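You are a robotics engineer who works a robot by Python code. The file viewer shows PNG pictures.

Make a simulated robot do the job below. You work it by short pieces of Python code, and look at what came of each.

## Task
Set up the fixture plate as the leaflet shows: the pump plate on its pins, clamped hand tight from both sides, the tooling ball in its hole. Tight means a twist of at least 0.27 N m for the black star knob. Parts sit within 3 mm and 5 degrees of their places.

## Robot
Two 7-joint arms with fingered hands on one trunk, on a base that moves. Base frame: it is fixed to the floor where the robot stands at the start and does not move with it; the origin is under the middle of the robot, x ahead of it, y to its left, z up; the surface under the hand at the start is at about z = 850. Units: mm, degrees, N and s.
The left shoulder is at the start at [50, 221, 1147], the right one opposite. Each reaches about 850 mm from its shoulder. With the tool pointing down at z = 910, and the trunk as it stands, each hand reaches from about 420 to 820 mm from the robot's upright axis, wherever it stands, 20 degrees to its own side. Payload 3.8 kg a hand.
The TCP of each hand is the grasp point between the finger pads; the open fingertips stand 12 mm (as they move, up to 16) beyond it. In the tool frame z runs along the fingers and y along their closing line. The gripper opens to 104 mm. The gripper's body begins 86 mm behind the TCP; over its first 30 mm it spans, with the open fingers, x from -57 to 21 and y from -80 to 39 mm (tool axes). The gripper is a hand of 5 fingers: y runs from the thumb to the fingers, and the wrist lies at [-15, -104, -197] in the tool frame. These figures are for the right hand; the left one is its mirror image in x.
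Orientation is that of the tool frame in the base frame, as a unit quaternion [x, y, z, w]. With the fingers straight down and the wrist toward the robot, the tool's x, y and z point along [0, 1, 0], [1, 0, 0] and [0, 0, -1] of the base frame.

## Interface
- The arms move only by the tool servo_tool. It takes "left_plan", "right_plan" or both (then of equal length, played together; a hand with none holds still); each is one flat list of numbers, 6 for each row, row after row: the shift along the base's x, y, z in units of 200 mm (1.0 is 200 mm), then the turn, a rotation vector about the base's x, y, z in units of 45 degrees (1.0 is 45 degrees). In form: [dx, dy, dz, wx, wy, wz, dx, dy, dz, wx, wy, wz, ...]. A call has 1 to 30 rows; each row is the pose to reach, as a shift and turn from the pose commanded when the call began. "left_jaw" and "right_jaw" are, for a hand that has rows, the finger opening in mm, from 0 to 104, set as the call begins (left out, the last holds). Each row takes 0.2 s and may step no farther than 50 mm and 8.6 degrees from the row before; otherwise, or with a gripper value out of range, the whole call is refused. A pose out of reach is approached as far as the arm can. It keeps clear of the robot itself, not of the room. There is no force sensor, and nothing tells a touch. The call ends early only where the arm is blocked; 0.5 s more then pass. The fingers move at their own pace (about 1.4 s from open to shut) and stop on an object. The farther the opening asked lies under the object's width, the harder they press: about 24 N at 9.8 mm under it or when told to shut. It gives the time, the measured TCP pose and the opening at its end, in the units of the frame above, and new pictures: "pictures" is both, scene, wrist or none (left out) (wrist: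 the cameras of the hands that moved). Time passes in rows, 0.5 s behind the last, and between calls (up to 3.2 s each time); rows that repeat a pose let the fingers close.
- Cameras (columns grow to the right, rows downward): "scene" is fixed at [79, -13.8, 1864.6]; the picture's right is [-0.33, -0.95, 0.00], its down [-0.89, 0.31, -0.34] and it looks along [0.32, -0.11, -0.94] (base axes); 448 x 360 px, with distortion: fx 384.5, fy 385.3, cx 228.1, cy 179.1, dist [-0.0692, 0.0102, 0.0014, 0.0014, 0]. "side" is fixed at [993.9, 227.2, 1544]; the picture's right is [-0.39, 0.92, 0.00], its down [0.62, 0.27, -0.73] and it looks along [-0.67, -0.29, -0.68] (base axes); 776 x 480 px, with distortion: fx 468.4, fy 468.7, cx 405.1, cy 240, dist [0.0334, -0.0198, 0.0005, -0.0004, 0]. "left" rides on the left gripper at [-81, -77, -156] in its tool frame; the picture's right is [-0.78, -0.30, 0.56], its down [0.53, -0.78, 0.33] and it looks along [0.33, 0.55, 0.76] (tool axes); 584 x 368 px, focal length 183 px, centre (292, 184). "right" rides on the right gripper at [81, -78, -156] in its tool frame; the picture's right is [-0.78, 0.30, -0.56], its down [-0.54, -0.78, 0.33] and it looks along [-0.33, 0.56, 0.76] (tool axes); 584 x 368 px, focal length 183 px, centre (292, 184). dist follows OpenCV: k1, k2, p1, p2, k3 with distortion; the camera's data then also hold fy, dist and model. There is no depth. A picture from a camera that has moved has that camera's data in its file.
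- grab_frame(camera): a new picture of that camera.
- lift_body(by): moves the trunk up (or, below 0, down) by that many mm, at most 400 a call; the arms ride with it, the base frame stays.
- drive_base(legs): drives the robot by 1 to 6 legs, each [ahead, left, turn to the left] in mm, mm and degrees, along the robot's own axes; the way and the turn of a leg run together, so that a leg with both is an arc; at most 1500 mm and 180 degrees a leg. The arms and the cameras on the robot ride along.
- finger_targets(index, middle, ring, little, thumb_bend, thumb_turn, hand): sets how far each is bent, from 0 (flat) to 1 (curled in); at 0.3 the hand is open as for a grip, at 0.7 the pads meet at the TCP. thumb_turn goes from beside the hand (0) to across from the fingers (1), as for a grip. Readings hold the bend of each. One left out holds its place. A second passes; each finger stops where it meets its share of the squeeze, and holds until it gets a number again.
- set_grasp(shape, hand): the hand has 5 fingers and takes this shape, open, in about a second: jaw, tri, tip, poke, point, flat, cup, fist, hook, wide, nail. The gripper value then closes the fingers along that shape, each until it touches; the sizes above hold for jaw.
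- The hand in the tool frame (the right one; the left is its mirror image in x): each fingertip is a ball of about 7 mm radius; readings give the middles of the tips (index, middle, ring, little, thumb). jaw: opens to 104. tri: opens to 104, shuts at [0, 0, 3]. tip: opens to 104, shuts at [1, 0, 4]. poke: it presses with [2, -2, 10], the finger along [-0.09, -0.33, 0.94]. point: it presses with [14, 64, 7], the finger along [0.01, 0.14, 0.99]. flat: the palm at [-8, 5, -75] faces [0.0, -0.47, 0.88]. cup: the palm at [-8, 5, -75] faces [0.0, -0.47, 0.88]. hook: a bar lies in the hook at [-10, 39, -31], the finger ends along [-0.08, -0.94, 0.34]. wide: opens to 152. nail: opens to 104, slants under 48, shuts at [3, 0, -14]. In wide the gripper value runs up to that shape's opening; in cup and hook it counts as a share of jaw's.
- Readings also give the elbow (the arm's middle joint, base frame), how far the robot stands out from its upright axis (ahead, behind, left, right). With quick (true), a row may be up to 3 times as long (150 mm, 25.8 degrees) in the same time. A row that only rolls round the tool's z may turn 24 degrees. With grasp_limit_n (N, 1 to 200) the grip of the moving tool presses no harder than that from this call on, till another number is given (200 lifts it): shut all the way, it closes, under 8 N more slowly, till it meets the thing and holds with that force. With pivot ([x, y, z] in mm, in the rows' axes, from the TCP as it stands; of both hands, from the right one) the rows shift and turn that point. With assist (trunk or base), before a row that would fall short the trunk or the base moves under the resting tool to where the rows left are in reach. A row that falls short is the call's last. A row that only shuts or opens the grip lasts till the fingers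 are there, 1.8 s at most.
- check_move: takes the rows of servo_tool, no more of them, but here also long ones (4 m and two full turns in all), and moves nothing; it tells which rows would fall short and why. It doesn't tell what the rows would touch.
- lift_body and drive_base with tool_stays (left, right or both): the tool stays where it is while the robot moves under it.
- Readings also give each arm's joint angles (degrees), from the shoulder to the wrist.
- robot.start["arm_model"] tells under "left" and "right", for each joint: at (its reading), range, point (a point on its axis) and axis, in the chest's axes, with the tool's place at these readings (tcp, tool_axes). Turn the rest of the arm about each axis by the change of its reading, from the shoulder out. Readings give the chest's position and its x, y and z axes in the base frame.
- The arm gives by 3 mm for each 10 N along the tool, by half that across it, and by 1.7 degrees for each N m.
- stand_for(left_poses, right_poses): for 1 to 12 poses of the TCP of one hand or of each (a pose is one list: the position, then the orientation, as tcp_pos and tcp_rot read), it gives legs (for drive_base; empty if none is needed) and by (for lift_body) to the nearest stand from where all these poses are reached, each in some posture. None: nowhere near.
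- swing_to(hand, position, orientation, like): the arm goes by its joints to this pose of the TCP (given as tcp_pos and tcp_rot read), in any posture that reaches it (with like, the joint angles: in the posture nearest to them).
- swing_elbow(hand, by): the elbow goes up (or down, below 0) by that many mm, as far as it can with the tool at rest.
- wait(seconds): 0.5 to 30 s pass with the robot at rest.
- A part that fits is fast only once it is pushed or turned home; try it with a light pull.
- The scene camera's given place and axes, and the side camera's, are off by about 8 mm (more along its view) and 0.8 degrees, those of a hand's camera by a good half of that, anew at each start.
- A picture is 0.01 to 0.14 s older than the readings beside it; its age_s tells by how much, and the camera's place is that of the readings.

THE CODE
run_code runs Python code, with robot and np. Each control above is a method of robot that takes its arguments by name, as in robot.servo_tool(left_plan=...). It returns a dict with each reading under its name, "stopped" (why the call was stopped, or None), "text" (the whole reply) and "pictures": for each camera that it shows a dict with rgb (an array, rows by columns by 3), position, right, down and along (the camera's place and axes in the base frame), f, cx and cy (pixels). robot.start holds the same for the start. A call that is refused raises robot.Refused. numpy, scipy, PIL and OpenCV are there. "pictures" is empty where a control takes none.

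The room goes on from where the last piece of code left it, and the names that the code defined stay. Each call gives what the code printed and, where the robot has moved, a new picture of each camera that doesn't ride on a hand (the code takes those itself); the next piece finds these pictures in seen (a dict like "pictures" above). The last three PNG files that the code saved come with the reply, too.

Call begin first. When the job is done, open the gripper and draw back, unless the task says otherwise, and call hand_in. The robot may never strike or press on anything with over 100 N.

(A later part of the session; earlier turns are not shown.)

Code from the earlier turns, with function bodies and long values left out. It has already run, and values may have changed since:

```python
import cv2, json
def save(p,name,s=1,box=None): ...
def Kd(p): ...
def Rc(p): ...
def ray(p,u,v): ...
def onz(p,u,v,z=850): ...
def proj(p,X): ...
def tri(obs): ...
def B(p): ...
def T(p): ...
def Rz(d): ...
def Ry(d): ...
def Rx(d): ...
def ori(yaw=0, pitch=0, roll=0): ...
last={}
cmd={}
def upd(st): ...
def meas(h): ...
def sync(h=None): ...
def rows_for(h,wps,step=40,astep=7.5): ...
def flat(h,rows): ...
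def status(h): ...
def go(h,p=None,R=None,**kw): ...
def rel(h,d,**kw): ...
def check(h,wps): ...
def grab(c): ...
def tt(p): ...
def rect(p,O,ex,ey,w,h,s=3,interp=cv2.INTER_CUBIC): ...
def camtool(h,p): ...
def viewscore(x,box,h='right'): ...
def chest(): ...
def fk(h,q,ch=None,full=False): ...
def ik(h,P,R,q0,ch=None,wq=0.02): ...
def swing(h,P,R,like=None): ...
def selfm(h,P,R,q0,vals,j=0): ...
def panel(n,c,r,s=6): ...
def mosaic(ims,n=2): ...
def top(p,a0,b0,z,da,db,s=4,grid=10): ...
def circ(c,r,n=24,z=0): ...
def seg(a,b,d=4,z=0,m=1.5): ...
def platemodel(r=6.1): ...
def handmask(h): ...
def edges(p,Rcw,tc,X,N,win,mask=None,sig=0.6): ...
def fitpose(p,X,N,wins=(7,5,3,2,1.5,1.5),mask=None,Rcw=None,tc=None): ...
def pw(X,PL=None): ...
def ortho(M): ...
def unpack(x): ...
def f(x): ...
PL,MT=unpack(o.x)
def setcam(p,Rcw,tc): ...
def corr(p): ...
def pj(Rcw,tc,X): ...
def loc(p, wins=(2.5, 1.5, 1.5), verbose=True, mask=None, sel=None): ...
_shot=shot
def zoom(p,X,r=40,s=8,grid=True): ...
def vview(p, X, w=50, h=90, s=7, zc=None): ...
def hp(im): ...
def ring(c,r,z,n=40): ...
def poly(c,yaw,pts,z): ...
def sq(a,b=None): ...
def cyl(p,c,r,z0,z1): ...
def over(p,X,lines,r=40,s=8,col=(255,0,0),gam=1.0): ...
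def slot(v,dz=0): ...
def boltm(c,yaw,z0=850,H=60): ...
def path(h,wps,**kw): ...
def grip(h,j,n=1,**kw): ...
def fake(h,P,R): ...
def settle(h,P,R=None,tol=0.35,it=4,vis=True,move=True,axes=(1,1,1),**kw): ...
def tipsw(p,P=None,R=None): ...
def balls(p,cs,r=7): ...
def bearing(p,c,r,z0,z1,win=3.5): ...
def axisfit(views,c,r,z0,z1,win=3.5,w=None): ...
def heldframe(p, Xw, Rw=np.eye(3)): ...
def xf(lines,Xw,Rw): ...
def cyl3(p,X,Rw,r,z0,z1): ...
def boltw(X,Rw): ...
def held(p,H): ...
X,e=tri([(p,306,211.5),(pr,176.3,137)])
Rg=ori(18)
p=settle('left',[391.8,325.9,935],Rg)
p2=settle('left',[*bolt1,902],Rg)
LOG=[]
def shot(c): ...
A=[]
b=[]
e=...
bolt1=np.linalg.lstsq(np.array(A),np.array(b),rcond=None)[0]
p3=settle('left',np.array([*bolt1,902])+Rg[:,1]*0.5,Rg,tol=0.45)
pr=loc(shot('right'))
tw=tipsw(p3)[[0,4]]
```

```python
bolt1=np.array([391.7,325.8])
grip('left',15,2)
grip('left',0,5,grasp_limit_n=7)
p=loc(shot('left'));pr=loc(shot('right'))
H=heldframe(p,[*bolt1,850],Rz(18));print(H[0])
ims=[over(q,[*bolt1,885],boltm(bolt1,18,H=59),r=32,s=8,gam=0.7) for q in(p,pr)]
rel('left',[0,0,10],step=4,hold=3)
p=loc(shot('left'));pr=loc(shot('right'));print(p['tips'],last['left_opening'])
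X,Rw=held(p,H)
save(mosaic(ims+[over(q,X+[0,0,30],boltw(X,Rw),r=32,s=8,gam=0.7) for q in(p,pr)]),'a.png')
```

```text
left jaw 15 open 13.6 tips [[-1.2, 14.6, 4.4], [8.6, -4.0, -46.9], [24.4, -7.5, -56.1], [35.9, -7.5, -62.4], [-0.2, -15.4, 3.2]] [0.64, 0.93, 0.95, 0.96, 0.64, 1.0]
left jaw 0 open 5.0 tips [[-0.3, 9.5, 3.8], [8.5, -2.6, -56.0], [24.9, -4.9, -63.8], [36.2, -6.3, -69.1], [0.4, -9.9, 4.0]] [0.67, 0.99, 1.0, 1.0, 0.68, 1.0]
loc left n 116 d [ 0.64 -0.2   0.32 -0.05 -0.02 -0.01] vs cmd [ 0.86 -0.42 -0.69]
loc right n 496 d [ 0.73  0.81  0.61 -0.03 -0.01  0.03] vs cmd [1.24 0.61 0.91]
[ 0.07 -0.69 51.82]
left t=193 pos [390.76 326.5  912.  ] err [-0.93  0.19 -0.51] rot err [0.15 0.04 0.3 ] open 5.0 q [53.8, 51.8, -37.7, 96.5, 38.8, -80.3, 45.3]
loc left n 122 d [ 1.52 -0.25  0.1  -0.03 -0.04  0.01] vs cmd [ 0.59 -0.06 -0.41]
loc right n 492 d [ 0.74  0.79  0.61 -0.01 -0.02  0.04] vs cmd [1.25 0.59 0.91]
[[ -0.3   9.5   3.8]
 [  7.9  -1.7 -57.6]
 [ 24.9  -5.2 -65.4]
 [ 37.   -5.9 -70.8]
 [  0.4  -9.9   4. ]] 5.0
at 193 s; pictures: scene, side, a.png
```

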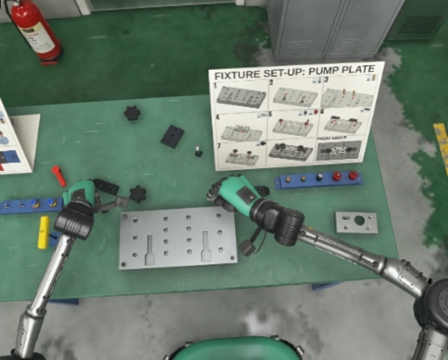

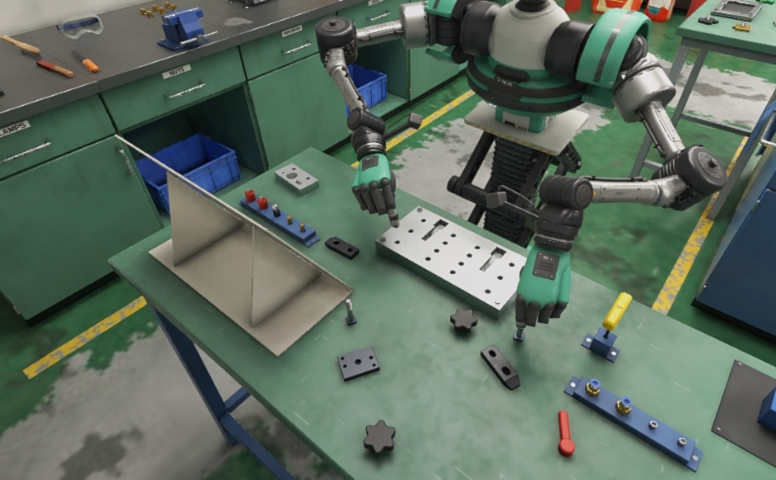

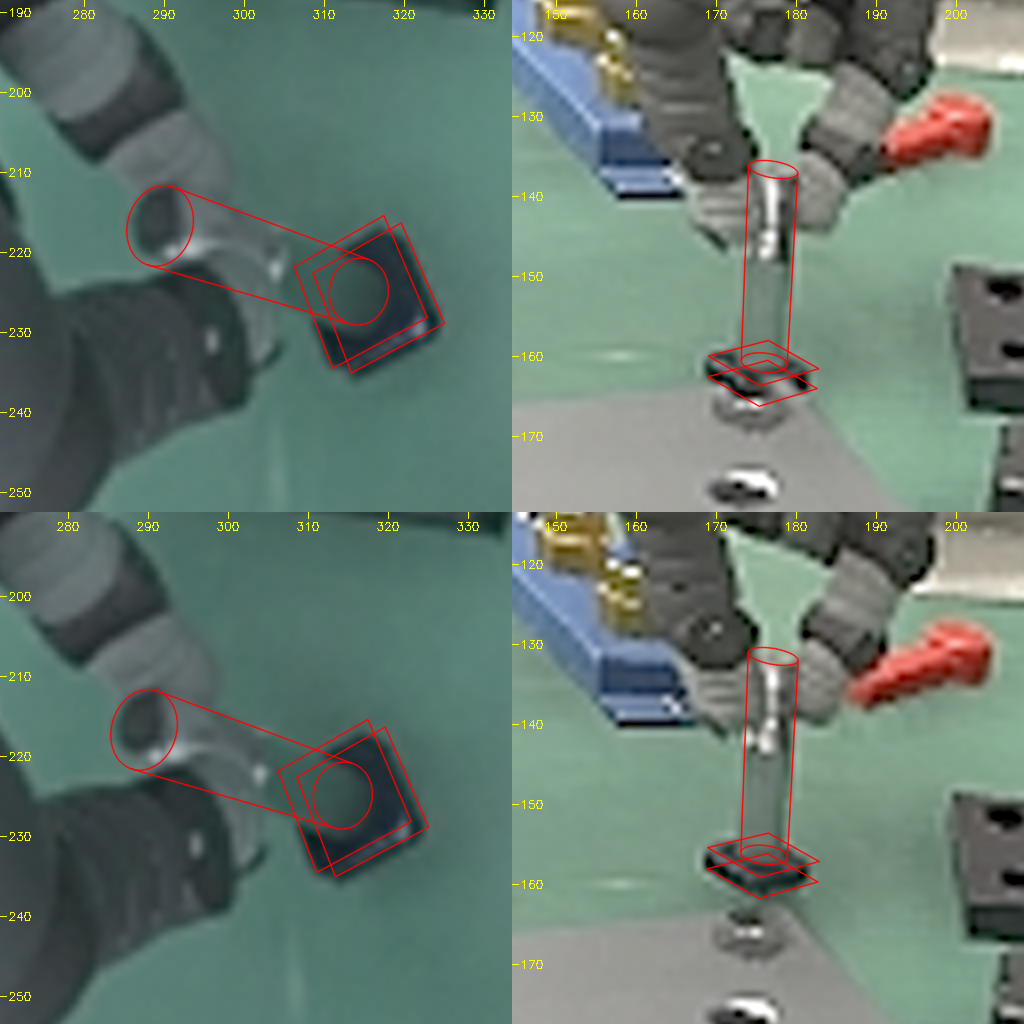

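```python
def toolfor(H,Xw,Rw):
    R=Rw@H[1].T;return np.array(Xw,float)-R@H[0],R
RP=Rz(PL[3])
P,R=toolfor(H,pw([-55,72,8]),RP);print(P,check('left',[([391,326,965],None),([P[0],P[1],965],R),(P,R),(P-[0,0,22],R)])[:200])
path('left',[([391,326,965],None),([P[0],P[1],965],R)],step=20,astep=4)
go('left',P,R,step=10,hold=2)
p=settle('left',P,R,tol=0.5);pr=loc(shot('right'))
X,Rw=held(p,H)
save(mosaic([over(q,X+[0,0,20],lambda q:boltw(X,Rw)(q)+[slot(72)],r=45,s=8,gam=0.7) for q in(p,pr)]),'a.png');print(p['tips'])
```

```text
[244.87 197.92 941.58] every row is in reach
left fingertips at the last pose, as now bent (base frame): [[298.0, 121.0, 915.0], [290.0, 133.0, 977.0], [291.0, 150.0, 984.0], [294.0, 162.0, 990.0], [279.0, 127.0, 916.0]]
left t=196 pos [243.28 197.08 966.1 ] err [-1.59 -0.83  1.1 ] rot err [ 0.11 -0.04  0.05] open 5.0 q [48.2, 59.1, -34.2, 133.7, 47.9, -92.6, 53.3]
left t=198 pos [247.35 196.24 940.7 ] err [ 2.49 -1.68 -0.88] rot err [0.09 0.12 0.05] open 5.0 q [45.1, 59.7, -35.6, 133.3, 44.9, -89.2, 53.6]
settled left [244.85 198.32 941.64] e [ 0.02 -0.41 -0.05] rot [ 0.1   0.26 -0.09] it 2
loc right n 479 d [ 0.7   0.79  0.64 -0.02 -0.02  0.03] vs cmd [1.22 0.59 0.94]
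[[ -0.3   9.5   3.8]
 [  7.9  -1.7 -57.6]
 [ 24.5  -4.  -65.4]
 [ 37.   -5.9 -70.8]
 [ -0.8 -10.8   3.2]]
at 199 s; pictures: scene, side, a.png
```

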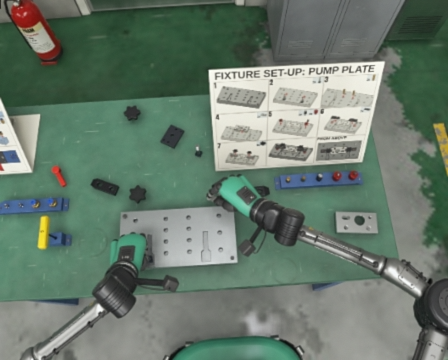

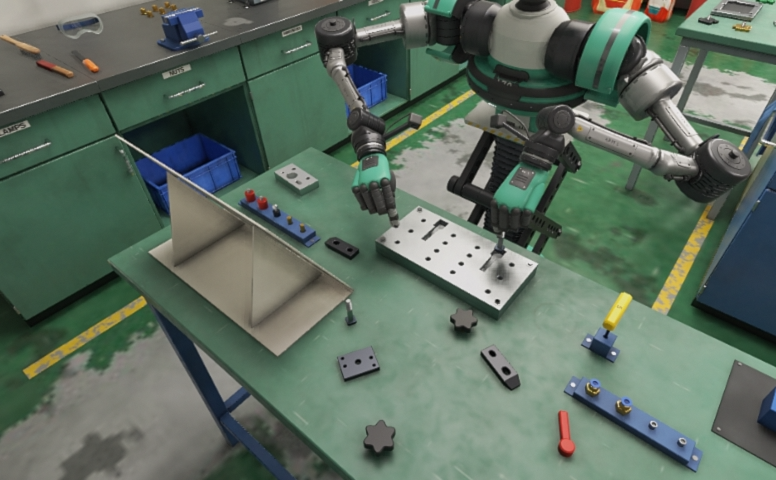

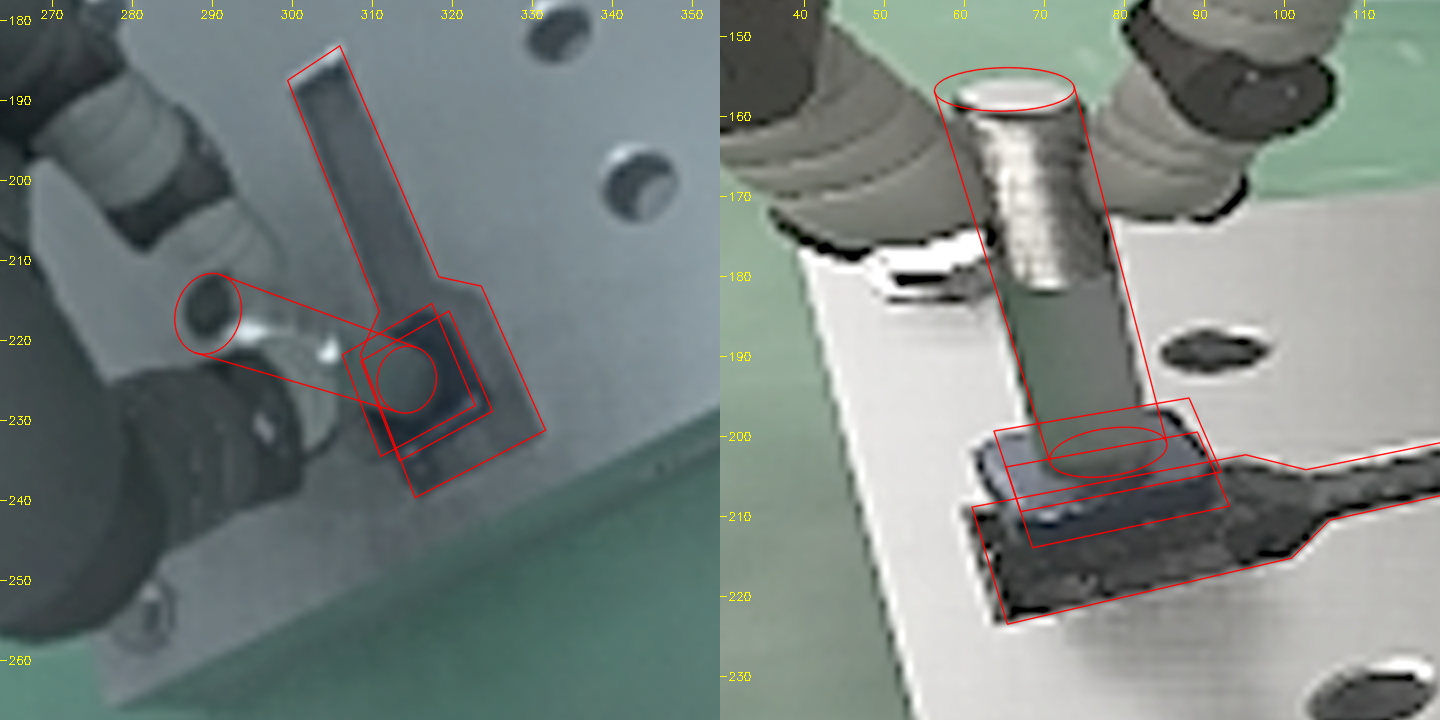

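```python
def gm(im,g=0.6): return (255*(im/255.)**g).astype('u1')
def topo(p,c,z,w,lines=(),s=12,g=0.6):
    im=np.ascontiguousarray(gm(top(p,c[0],c[1],z,w,w,s,5),g))
    for L in lines:
        q=np.c_[(c[1]+w/2-L[:,1])*s,(c[0]+w/2-L[:,0])*s]
        cv2.polylines(im,[np.round(q*16).astype('i4')],False,(255,0,0),1,cv2.LINE_AA,4)
    return im
print(X)
save(mosaic([topo(q,X,X[2]+6,40,[poly(X,0,sq(17),0)],s=16) for q in(p,pr)]),'a.png')
```

```text
[244.25 198.41 889.82]
at 199 s; pictures: a.png
```

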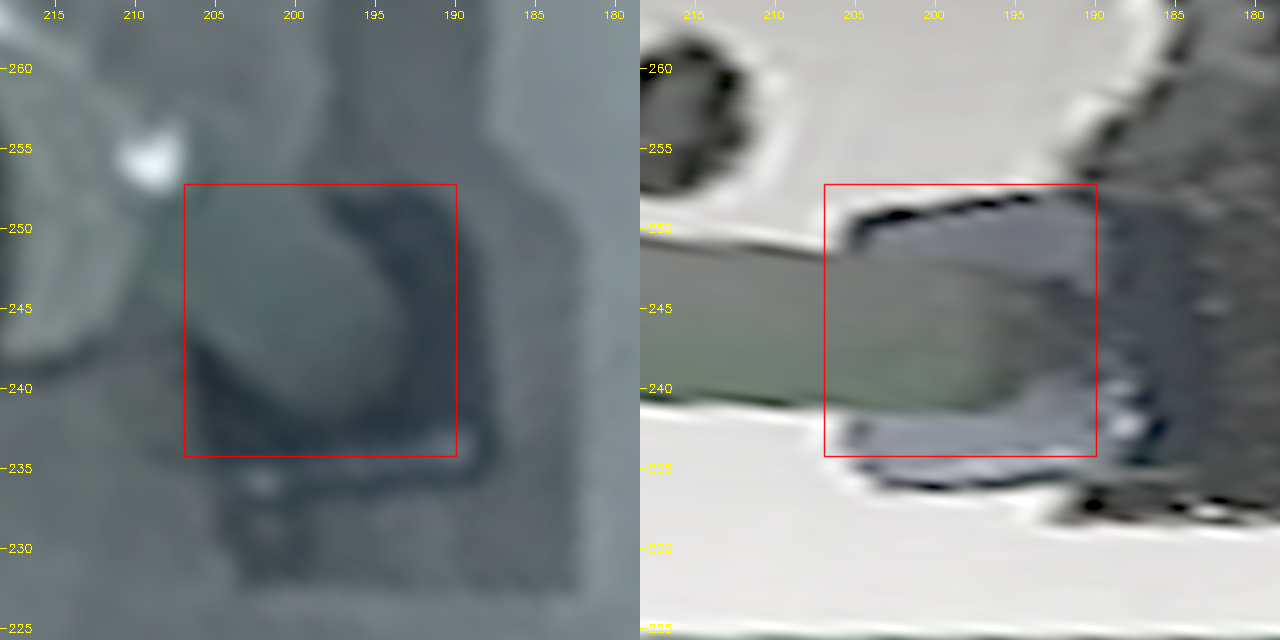

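```python
H=heldframe(p,[243.4,197.6,889.8],Rz(7))
P,R=toolfor(H,pw([-54.5,72,5]),RP)
go('left',cmd['left'][0]+P-p['Pv'],R@p['Rv'].T@cmd['left'][1],hold=2,astep=3)
p=settle('left',P,R,tol=0.5)
rel('left',[0,0,-17],step=4,hold=2)
P,R=toolfor(H,pw([-54.5,72,-13.8]),RP)
p=settle('left',P,R,tol=0.5,it=2);pr=loc(shot('right'))
X,Rw=held(p,H);print(X,p['tips'])
save(mosaic([over(q,X+[0,0,20],lambda q:boltw(X,Rw)(q)+[slot(72)],r=40,s=8,gam=0.7) for q in(p,pr)]+[topo(q,X,X[2]+6,40,[poly(X,0,sq(17),0)],s=16) for q in(p,pr)]),'a.png')
```

```text
left t=200 pos [247.21 197.86 938.7 ] err [ 1.46 -1.66  0.49] rot err [0.22 0.1  0.03] open 5.2 q [43.2, 62.6, -34.1, 132.8, 48.7, -82.7, 46.3]
settled left [245.75 198.82 938.31] e [ 0.31 -0.19  0.3 ] rot [-0.14 -0.1   0.09] it 4
left t=205 pos [245.87 197.49 919.6 ] err [-0.39 -1.4  -1.29] rot err [ 0.24  0.19 -0.08] open 4.3 q [40.7, 62.9, -35.1, 132.6, 46.3, -80.3, 46.8]
settled left [246.58 199.01 919.98] e [-0.52 -0.38 -0.18] rot [ 0.31 -0.1   0.08] it 2
loc right n 473 d [ 0.81  0.76  0.63 -0.   -0.01  0.04] vs cmd [1.23 0.53 0.93]
[244.96 198.2  868.15] [[ -0.3   9.5   3.8]
 [  7.9  -1.7 -57.6]
 [ 24.5  -4.  -65.4]
 [ 37.   -5.9 -70.8]
 [  0.1 -11.3   3. ]]
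at 206 s; pictures: scene, side, a.png
```

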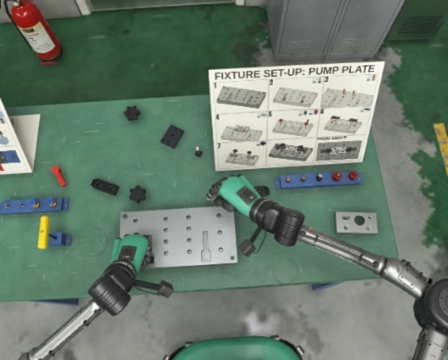

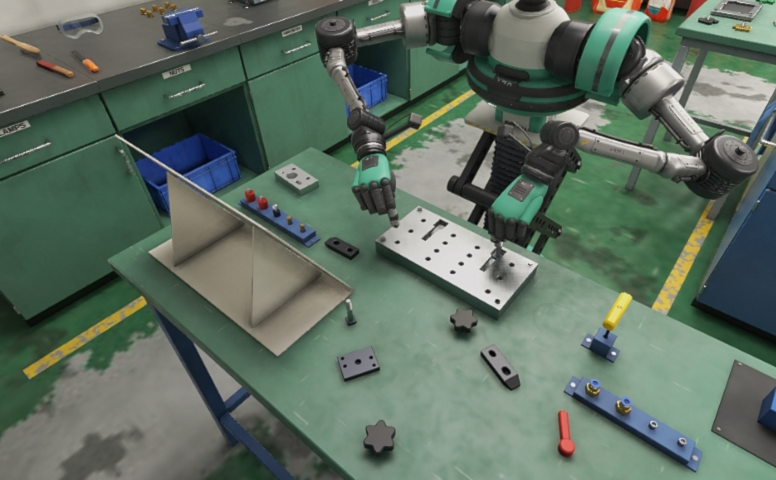

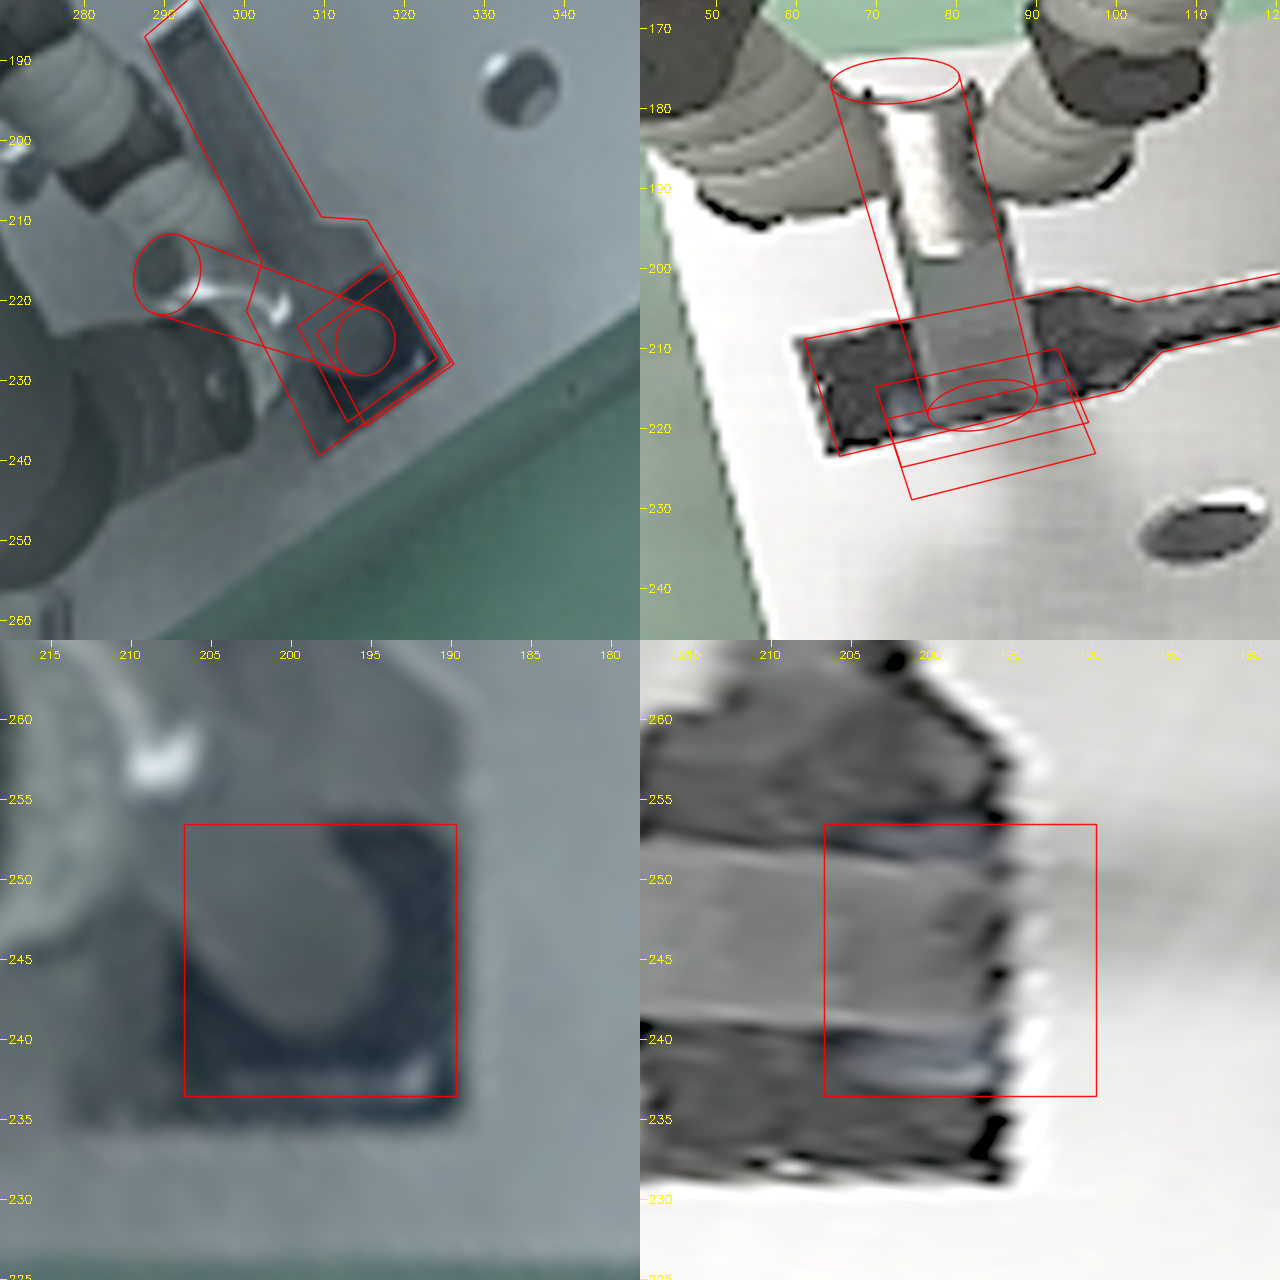

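```python
rel('left',[2,-0.8,0],step=2)
rel('left',[16,0,0],step=2,hold=2)
p=loc(shot('left'));pr=loc(shot('right'))
X,Rw=held(p,H);print(X,p['tips'])
save(mosaic([over(q,X+[0,0,20],lambda q:boltw(X,Rw)(q)+[slot(72)],r=40,s=8,gam=0.7) for q in(p,pr)]),'a.png')
```

```text
left t=207 pos [248.7  198.48 919.5 ] err [ 0.5   0.13 -0.54] rot err [ 0.07  0.4  -0.3 ] open 4.3 q [40.5, 62.9, -34.9, 132.0, 46.5, -79.5, 46.6]
left t=209 pos [263.71 197.14 920.3 ] err [-0.5  -1.21  0.26] rot err [ 0.07  0.4  -0.3 ] open 4.3 q [42.6, 60.1, -35.9, 128.7, 46.1, -80.2, 44.7]
loc left n 425 d [ 0.43  0.28 -0.28 -0.07 -0.09  0.12] vs cmd [-0.06 -0.93 -0.03]
loc right n 473 d [ 0.73  0.84  0.62 -0.02 -0.01  0.04] vs cmd [1.24 0.63 0.92]
[262.46 196.67 868.19] [[ -0.3   9.5   3.8]
 [  7.9  -1.7 -57.6]
 [ 24.5  -4.  -65.4]
 [ 37.   -5.9 -70.8]
 [  0.1 -11.3   3. ]]
at 209 s; pictures: scene, side, a.png
```

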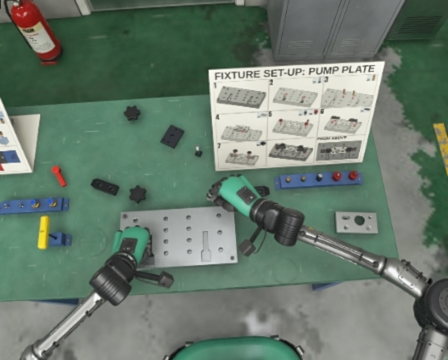

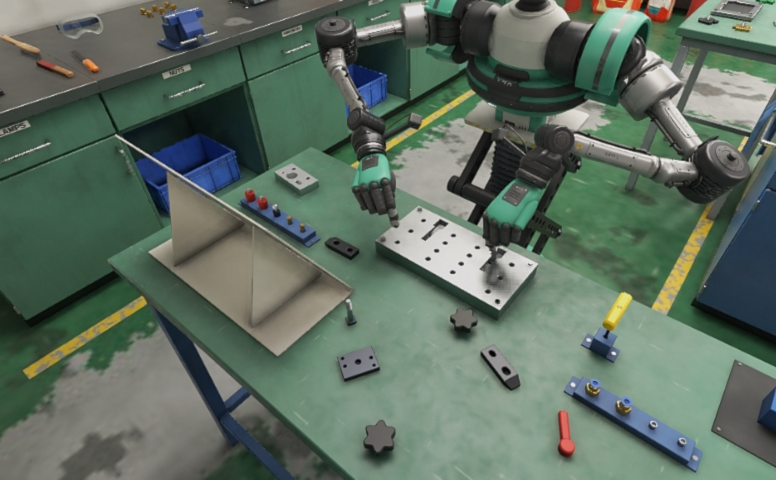

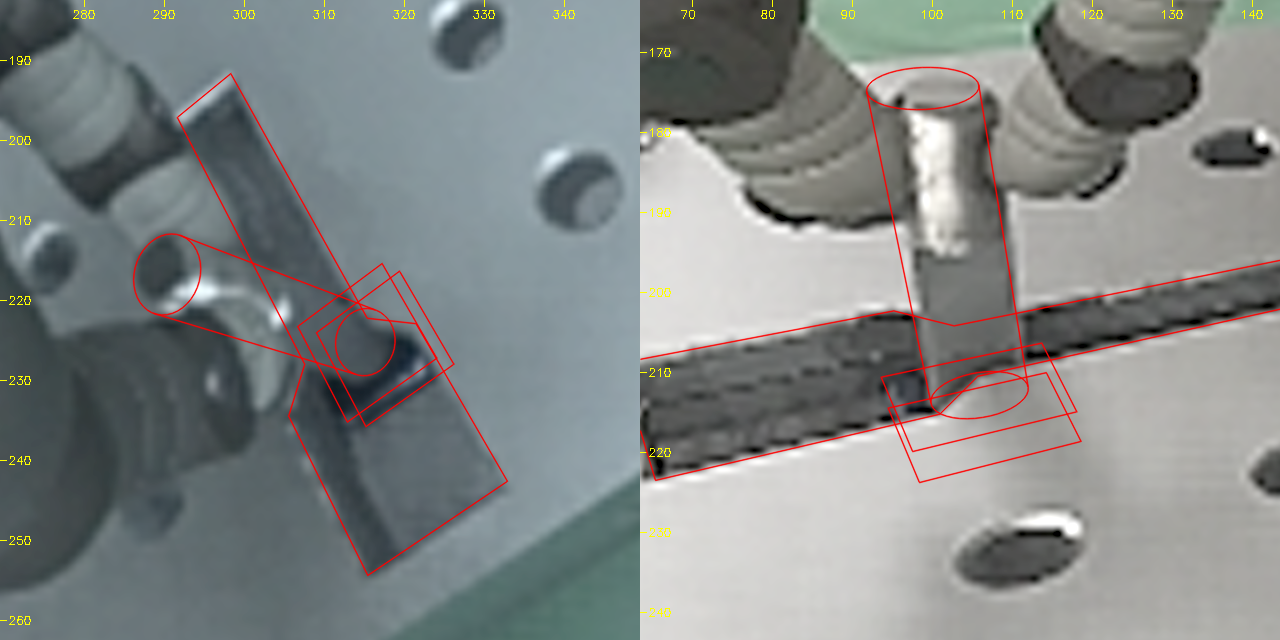

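```python
rel('left',[38,0.6,0],step=3,hold=2)
p=loc(shot('left'));pr=loc(shot('right'))
X,Rw=held(p,H);print(X,p['tips'])
print(bearing(pr,X,5,885,900),bearing(p,X,5,885,895))
save(mosaic([over(q,X+[0,0,20],lambda q:boltw(X,Rw)(q)+[slot(72)],r=40,s=8,gam=0.7) for q in(p,pr)]),'a.png')
```

```text
left t=212 pos [292.43 197.22 921.2 ] err [-9.77 -1.73  1.16] rot err [-0.11  0.55 -0.04] open 7.1 q [46.8, 54.6, -37.6, 121.0, 45.8, -81.2, 40.7]
!! large error [-9.77 -1.73  1.16]
loc left n 444 d [ 1.45 -0.5   0.82 -0.13 -0.02  0.11] vs cmd [-8.32 -2.23  1.97]
loc right n 495 d [ 0.22  0.15 -0.78 -0.06 -0.07 -0.02] vs cmd [-2.22  0.48  3.52]
[292.01 195.74 870.2 ] [[ -3.4  -0.3   1.4]
 [  7.9  -1.7 -57.6]
 [ 24.5  -4.  -65.4]
 [ 37.   -5.9 -70.8]
 [ -2.2 -34.3   6.3]]
(array([ 0.97, -0.26]), np.float64(228.30140572799633), np.float64(-2.8000000000000025)) (array([ 0.64, -0.77]), np.float64(35.99328735512423), np.float64(1.1999999999999833))
at 213 s; pictures: scene, side, a.png
```

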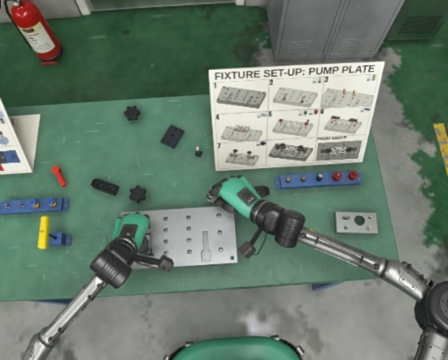

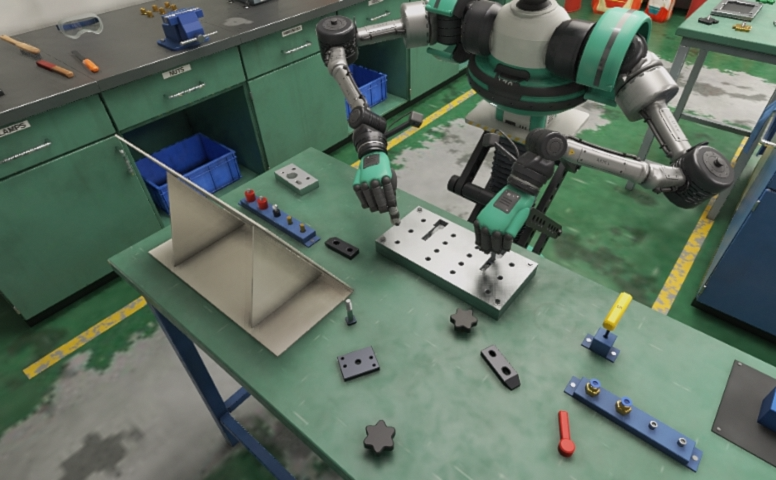

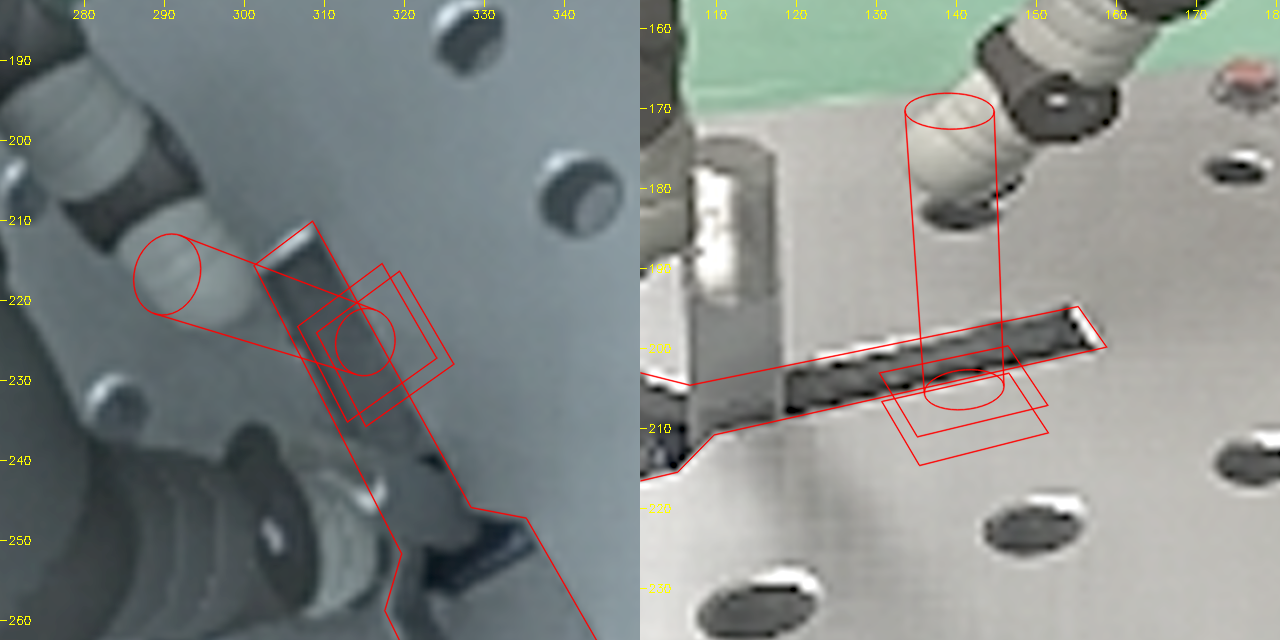

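```python
rel('left',[-34,0,0],step=6,hold=2,jaw=30)
p=loc(shot('left'));pr=loc(shot('right'));print(p['tips'],p['Pv'])
X=np.array([265,198,868.]);Rw=np.eye(3)
save(mosaic([over(q,X+[0,0,20],lambda q:boltw(X,Rw)(q)+[slot(72)],r=40,s=8,gam=0.7) for q in(p,pr)]),'a.png')
```

```text
left t=217 pos [267.71 197.32 919.4 ] err [-0.5  -1.64 -0.64] rot err [-0.05 -0.26  0.28] open 26.9 q [43.7, 60.5, -36.9, 128.3, 46.0, -79.6, 45.3]
loc left n 422 d [ 0.18  0.71  0.6  -0.1   0.02  0.  ] vs cmd [-0.32 -0.93 -0.04]
loc right n 481 d [-0.51  1.52 -0.32 -0.02  0.03  0.04] vs cmd [1.28 0.43 1.18]
[[  0.1  21.9   4.2]
 [  8.9  -4.7 -47.8]
 [ 25.2  -6.7 -55.2]
 [ 36.1  -8.7 -62. ]
 [ -0.5 -20.7   2.4]] [267.89 198.03 920.  ]
at 217 s; pictures: scene, side, a.png
```

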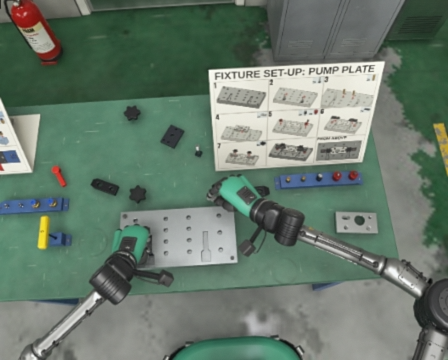

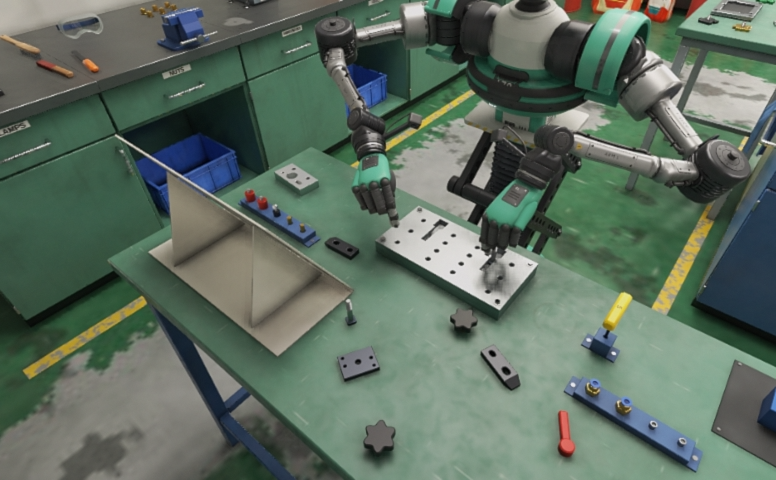

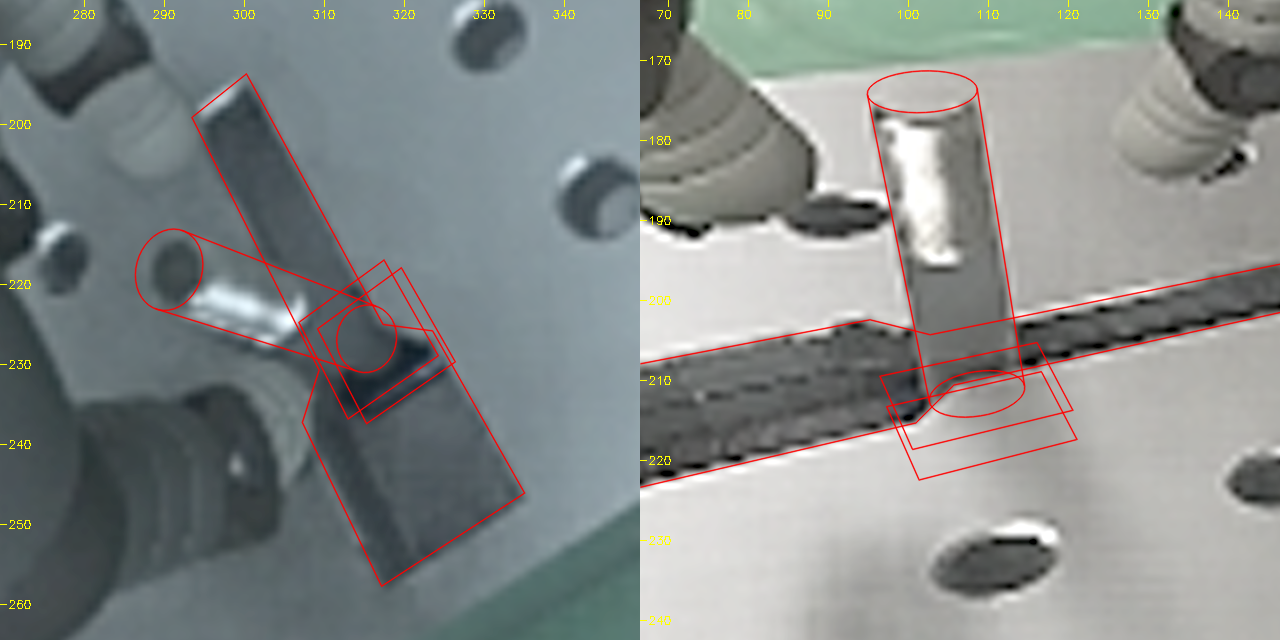

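```python
bl=axisfit([p,pr],[265,198],5,886,900)
save(np.hstack([vview(pr,[268,198,935],w=110,h=110,s=7),topo(p,bl,874,48.15,[poly(bl,0,sq(17),0)],s=16)]),'a.png')
```

```text
axis [265.19 201.02] res [ 0.   -0.01]
at 217 s; pictures: a.png
```

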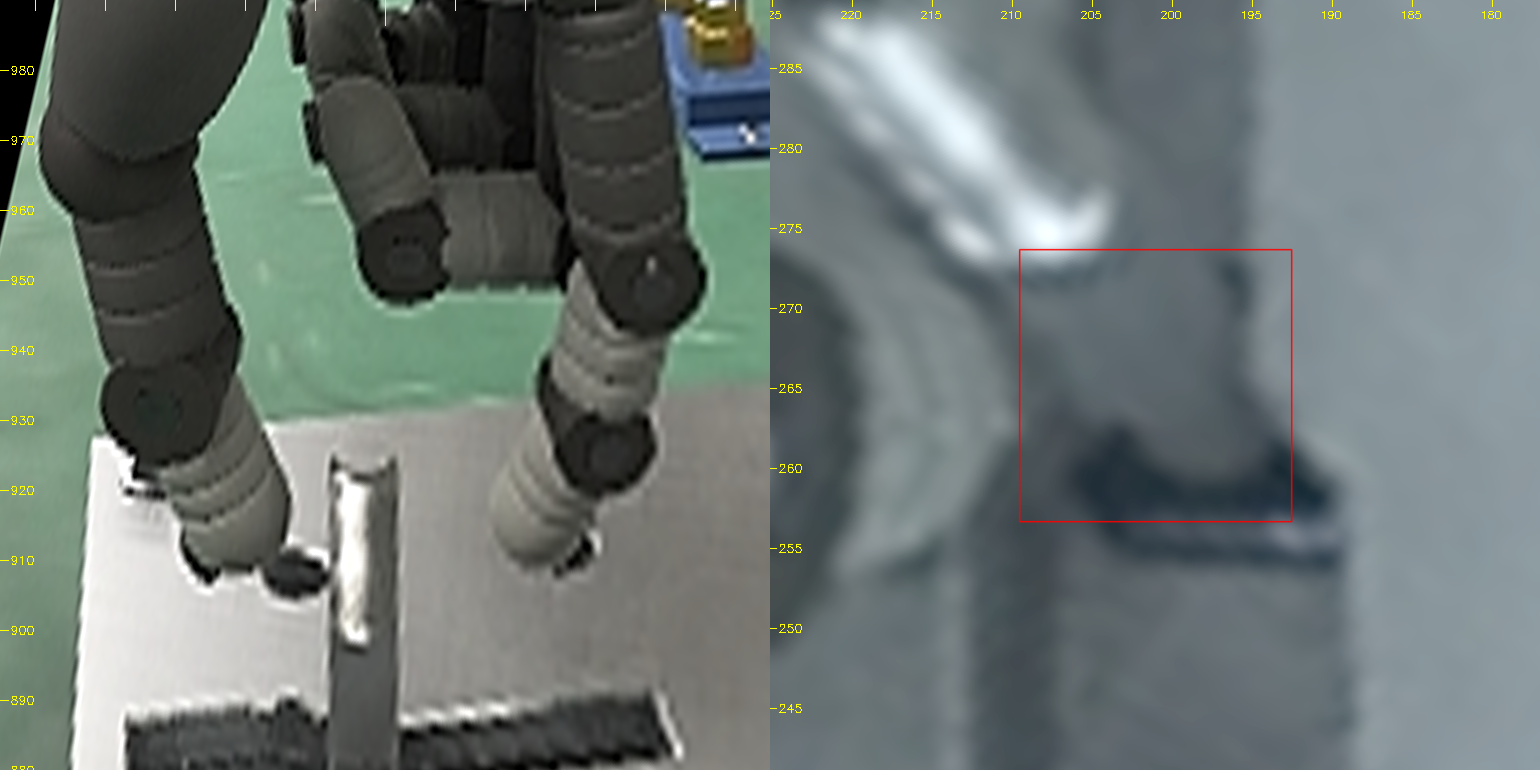

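```python
bl=np.array([264.6,197.8]);Rg=ori(0)
go('left',[265,198.6,908],Rg,step=5,jaw=24,hold=2)
p=settle('left',[bl[0]+0.3,bl[1],907.5],Rg,tol=0.5)
grip('left',15,2);grip('left',0,6,grasp_limit_n=7)
p=loc(shot('left'));pr=loc(shot('right'))
X=np.array([*bl,868]);H=heldframe(p,X)
print([bearing(pr,X,5,z,z+8)[2] for z in(884,914)])
save(mosaic([over(q,X+[0,0,25],lambda q:boltw(X,np.eye(3))(q)+[slot(72)],r=40,s=8,gam=0.7) for q in(p,pr)]),'a.png')
```

```text
left t=218 pos [265.29 197.06 908.5 ] err [ 0.29 -1.54  0.5 ] rot err [ 0.02 -0.16 -0.03] open 24.3 q [43.3, 58.1, -38.9, 128.9, 40.0, -84.2, 52.7]
settled left [264.73 197.97 907.42] e [ 0.17 -0.17  0.08] rot [ 0.01  0.14 -0.05] it 2
left jaw 15 open 13.1 tips [[0.3, 15.2, 5.0], [8.4, -3.3, -46.7], [25.1, -7.3, -54.6], [36.1, -8.7, -62.0], [0.1, -15.0, 3.4]] [0.63, 0.93, 0.95, 0.96, 0.64, 1.0]
left jaw 0 open 2.2 tips [[-0.8, 7.7, 5.4], [8.0, -2.6, -58.1], [25.0, -6.0, -65.0], [36.1, -5.7, -69.6], [-0.1, -12.0, 2.7]] [0.67, 1.0, 1.0, 1.0, 0.68, 1.0]
loc left n 394 d [-0.54  0.11 -0.44 -0.03  0.03  0.07] vs cmd [ 0.75 -1.17 -0.36]
loc right n 469 d [-0.52  1.53 -0.32 -0.01  0.02  0.04] vs cmd [1.25 0.53 0.98]
[np.float64(-1.1000000000000085), np.float64(-0.6000000000000103)]
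at 223 s; pictures: scene, side, a.png
```

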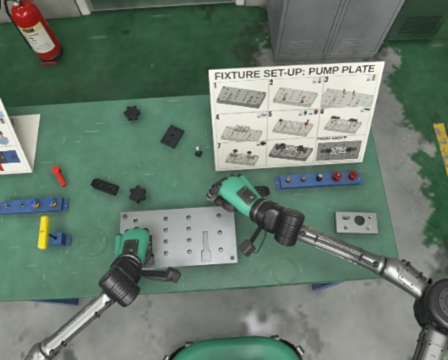

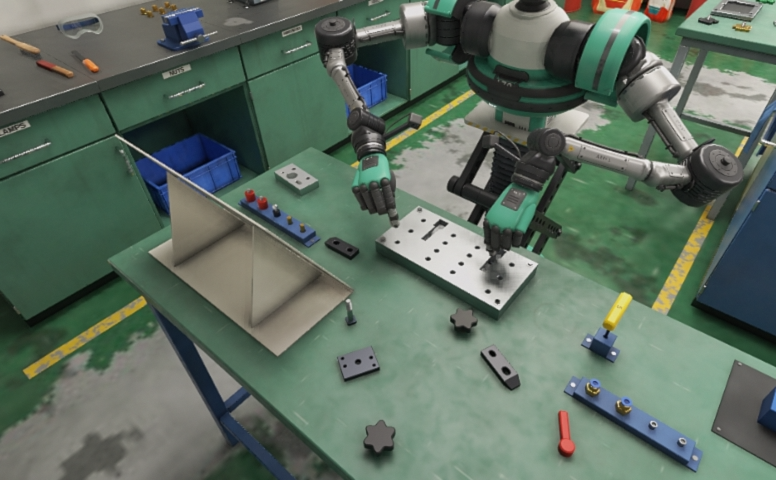

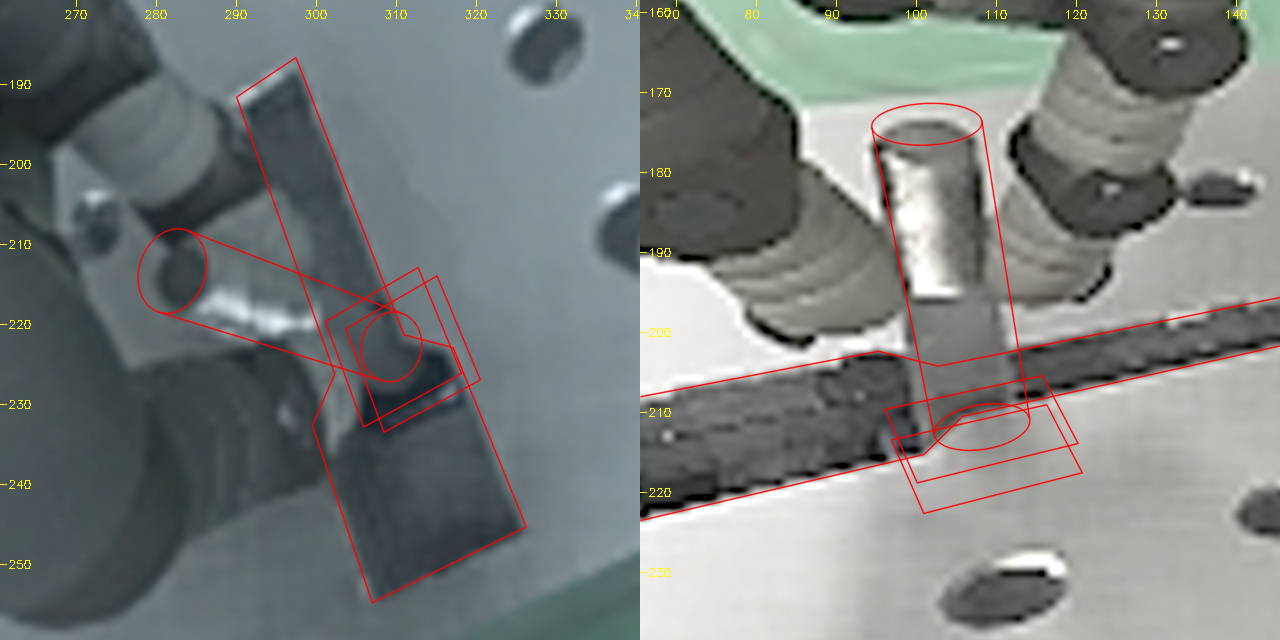

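```python
def turn(h,piv,Rd,**kw):
    P,R=cmd[h];piv=np.array(piv,float)
    return go(h,piv+Rd@(P-piv),Rd@R,**kw)
def tilt(pr,X,zs=(884,914)):
    v=[]
    for z in zs:
        e,val,s=bearing(pr,X,4.9,z,z+7,win=5);v.append(X[0]+s/e[0])
    return v[0],np.degrees((v[1]-v[0])/(zs[1]-zs[0]))
turn('left',[264,199,870],Ry(-2.5),hold=2,quiet=True)
th0=last['left_fingertips'][4][1];a=263.5
for i in range(5):
    if i: rel('left',[3,0,0],step=1.5,hold=1,quiet=True)
    pr=loc(shot('right'),verbose=False);a,t=tilt(pr,[a+(1.5 if i else 0),198]);tp=last['left_fingertips']
    print(i,'bolt a %.1f tilt %.1f'%(a,t),tp[0],tp[4],meas('left')[0])
    if tp[4][1]<th0-2.5: break
p=loc(shot('left'));X=np.array([a,198,868])
save(mosaic([over(q,X+[0,0,25],lambda q:boltw(X,np.eye(3))(q)+[slot(72)],r=40,s=8,gam=0.7) for q in(p,pr)]),'a.png')
```

```text
0 bolt a 261.7 tilt 0.0 [-0.8, 7.7, 5.4] [-0.1, -12.0, 2.7] [262.89 197.85 908.5 ]
1 bolt a 264.0 tilt 1.3 [-0.8, 7.7, 5.4] [-0.1, -12.0, 2.7] [265.72 199.26 907.7 ]
2 bolt a 267.0 tilt 1.7 [-0.8, 7.7, 5.4] [-0.1, -12.0, 2.7] [268.48 198.26 907.6 ]
3 bolt a 267.6 tilt 2.7 [-2.4, 7.1, 5.9] [-0.1, -12.0, 2.7] [270.13 198.3  907.  ]
4 bolt a 268.0 tilt 2.7 [-1.1, 5.9, 5.1] [0.0, -14.6, 3.6] [272.99 199.2  907.6 ]
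loc left n 394 d [-0.76 -0.48 -0.37 -0.06  0.04  0.1 ] vs cmd [-2.3  -0.49 -0.26]
at 227 s; pictures: scene, side, a.png
```

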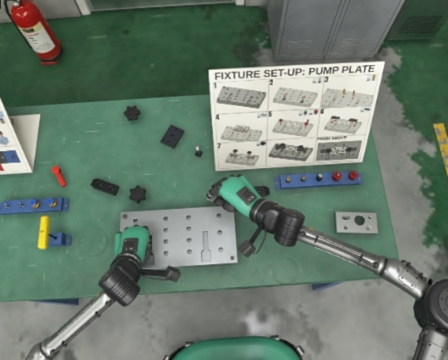

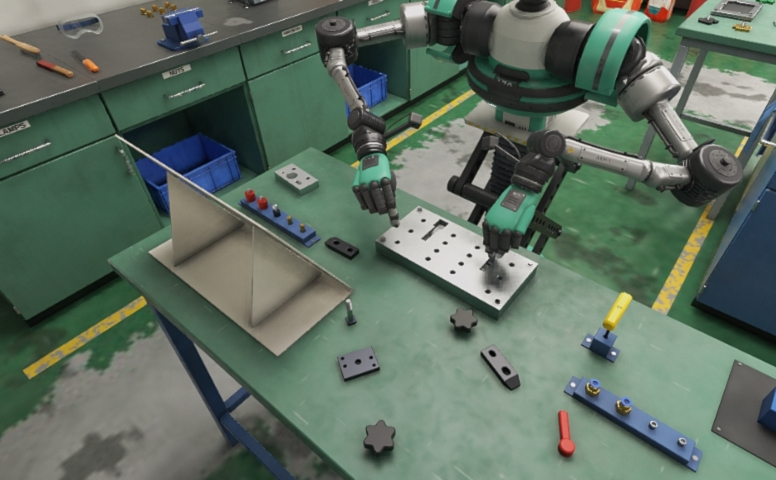

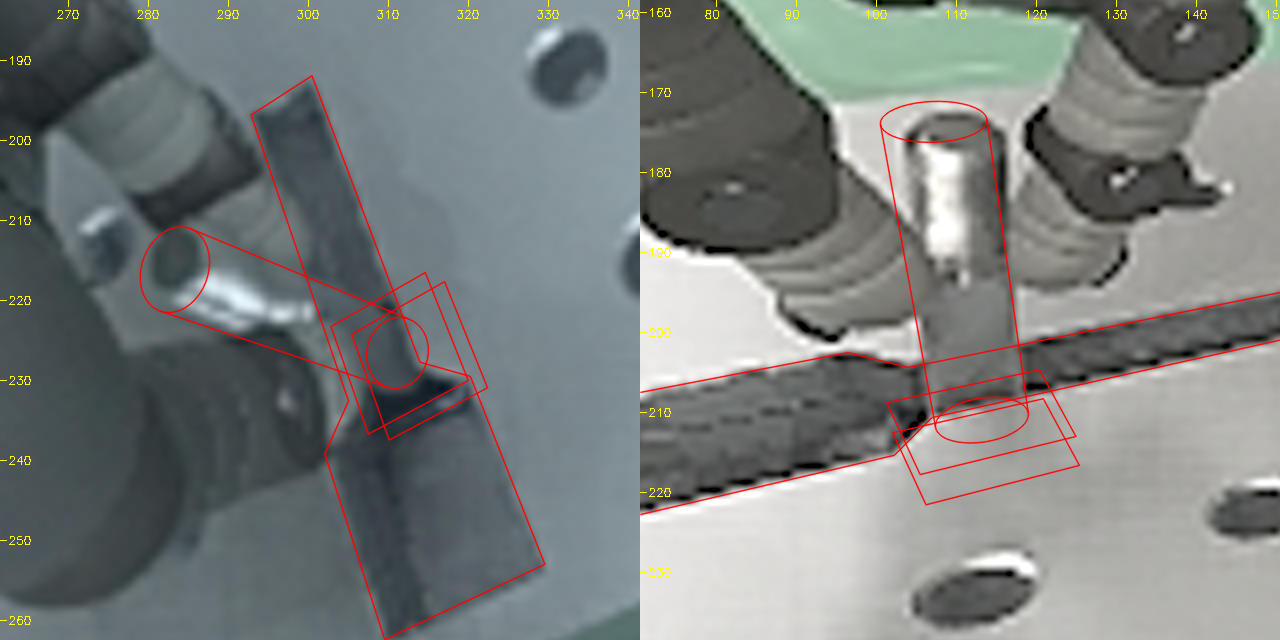

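```python
rel('left',[-5,0,0],step=2,hold=1,quiet=True)
grip('left',24,3)
rel('left',[0,0,50],step=15,quiet=True)
upd(robot.set_grasp(shape='tri',hand='left'))
Rg=ori(0,15)
go('left',[268,198,955],Rg,jaw=44,hold=5)
pr=loc(shot('right'));a,t=tilt(pr,[266,198]);print(a,t)
tp=np.array(last['left_fingertips']);print(tp)
def tipTo(h,i,X,R): return np.array(X,float)-R@np.array(last[h+'_fingertips'][i])
P=tipTo('left',4,[a-5-7-5,198.1,892.5],Rg);print(P,(P+tp@Rg.T))
path('left',[([P[0],P[1]+1,955],Rg),(P+[0,1,5],Rg)],step=12,hold=2)
p=settle('left',P,Rg,tol=0.6,it=2);pr=loc(shot('right'))
save(np.hstack([vview(pr,[268,198,920],w=110,h=90,s=8),over(p,[a,198,890],boltw(np.array([a,198,868]),np.eye(3)),r=45,s=8,gam=.7)]),'a.png')
```

```text
left jaw 24 open 22.6 tips [[0.4, 20.0, 4.1], [8.4, -3.4, -48.3], [25.3, -6.9, -55.2], [37.1, -7.4, -62.9], [-0.3, -20.0, 4.7]] [0.59, 0.94, 0.95, 0.96, 0.62, 1.0]
left t=234 pos [268.83 197.01 956.7 ] err [ 0.83 -0.99  1.7 ] rot err [ 0.06 -0.08  0.17] open 43.1 q [38.9, 64.0, -34.6, 138.4, 29.6, -78.0, 58.9]
loc right n 492 d [ 0.69 -0.11  0.21 -0.04 -0.02  0.05] vs cmd [1.15 0.61 1.01]
268.9269312089009 -0.19275954620134259
[[ -8.9  29.    4.3]
 [  8.7  28.8   3. ]
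 [ 25.4  -7.  -54.3]
 [ 36.3  -8.  -61.8]
 [ -0.4 -30.5   3.1]]
[280.59 198.5  903.39] [[309.71 189.6  906.74]
 [309.18 207.2  907.94]
 [259.77 223.9  954.03]
 [256.86 234.8  961.01]
 [251.93 198.1  892.5 ]]
left t=235 pos [281.39 199.24 906.9 ] err [ 0.8  -0.26 -1.49] rot err [ 0.15 -0.15  0.18] open 43.8 q [35.2, 63.0, -39.6, 134.1, 21.9, -71.6, 60.8]
settled left [280.71 199.35 904.01] e [-0.12 -0.85 -0.62] rot [ 0.07 -0.18  0.21] it 2
loc right n 476 d [ 0.69 -0.07  0.2  -0.07 -0.03  0.02] vs cmd [1.16 0.65 1.  ]
at 237 s; pictures: scene, side, a.png
```

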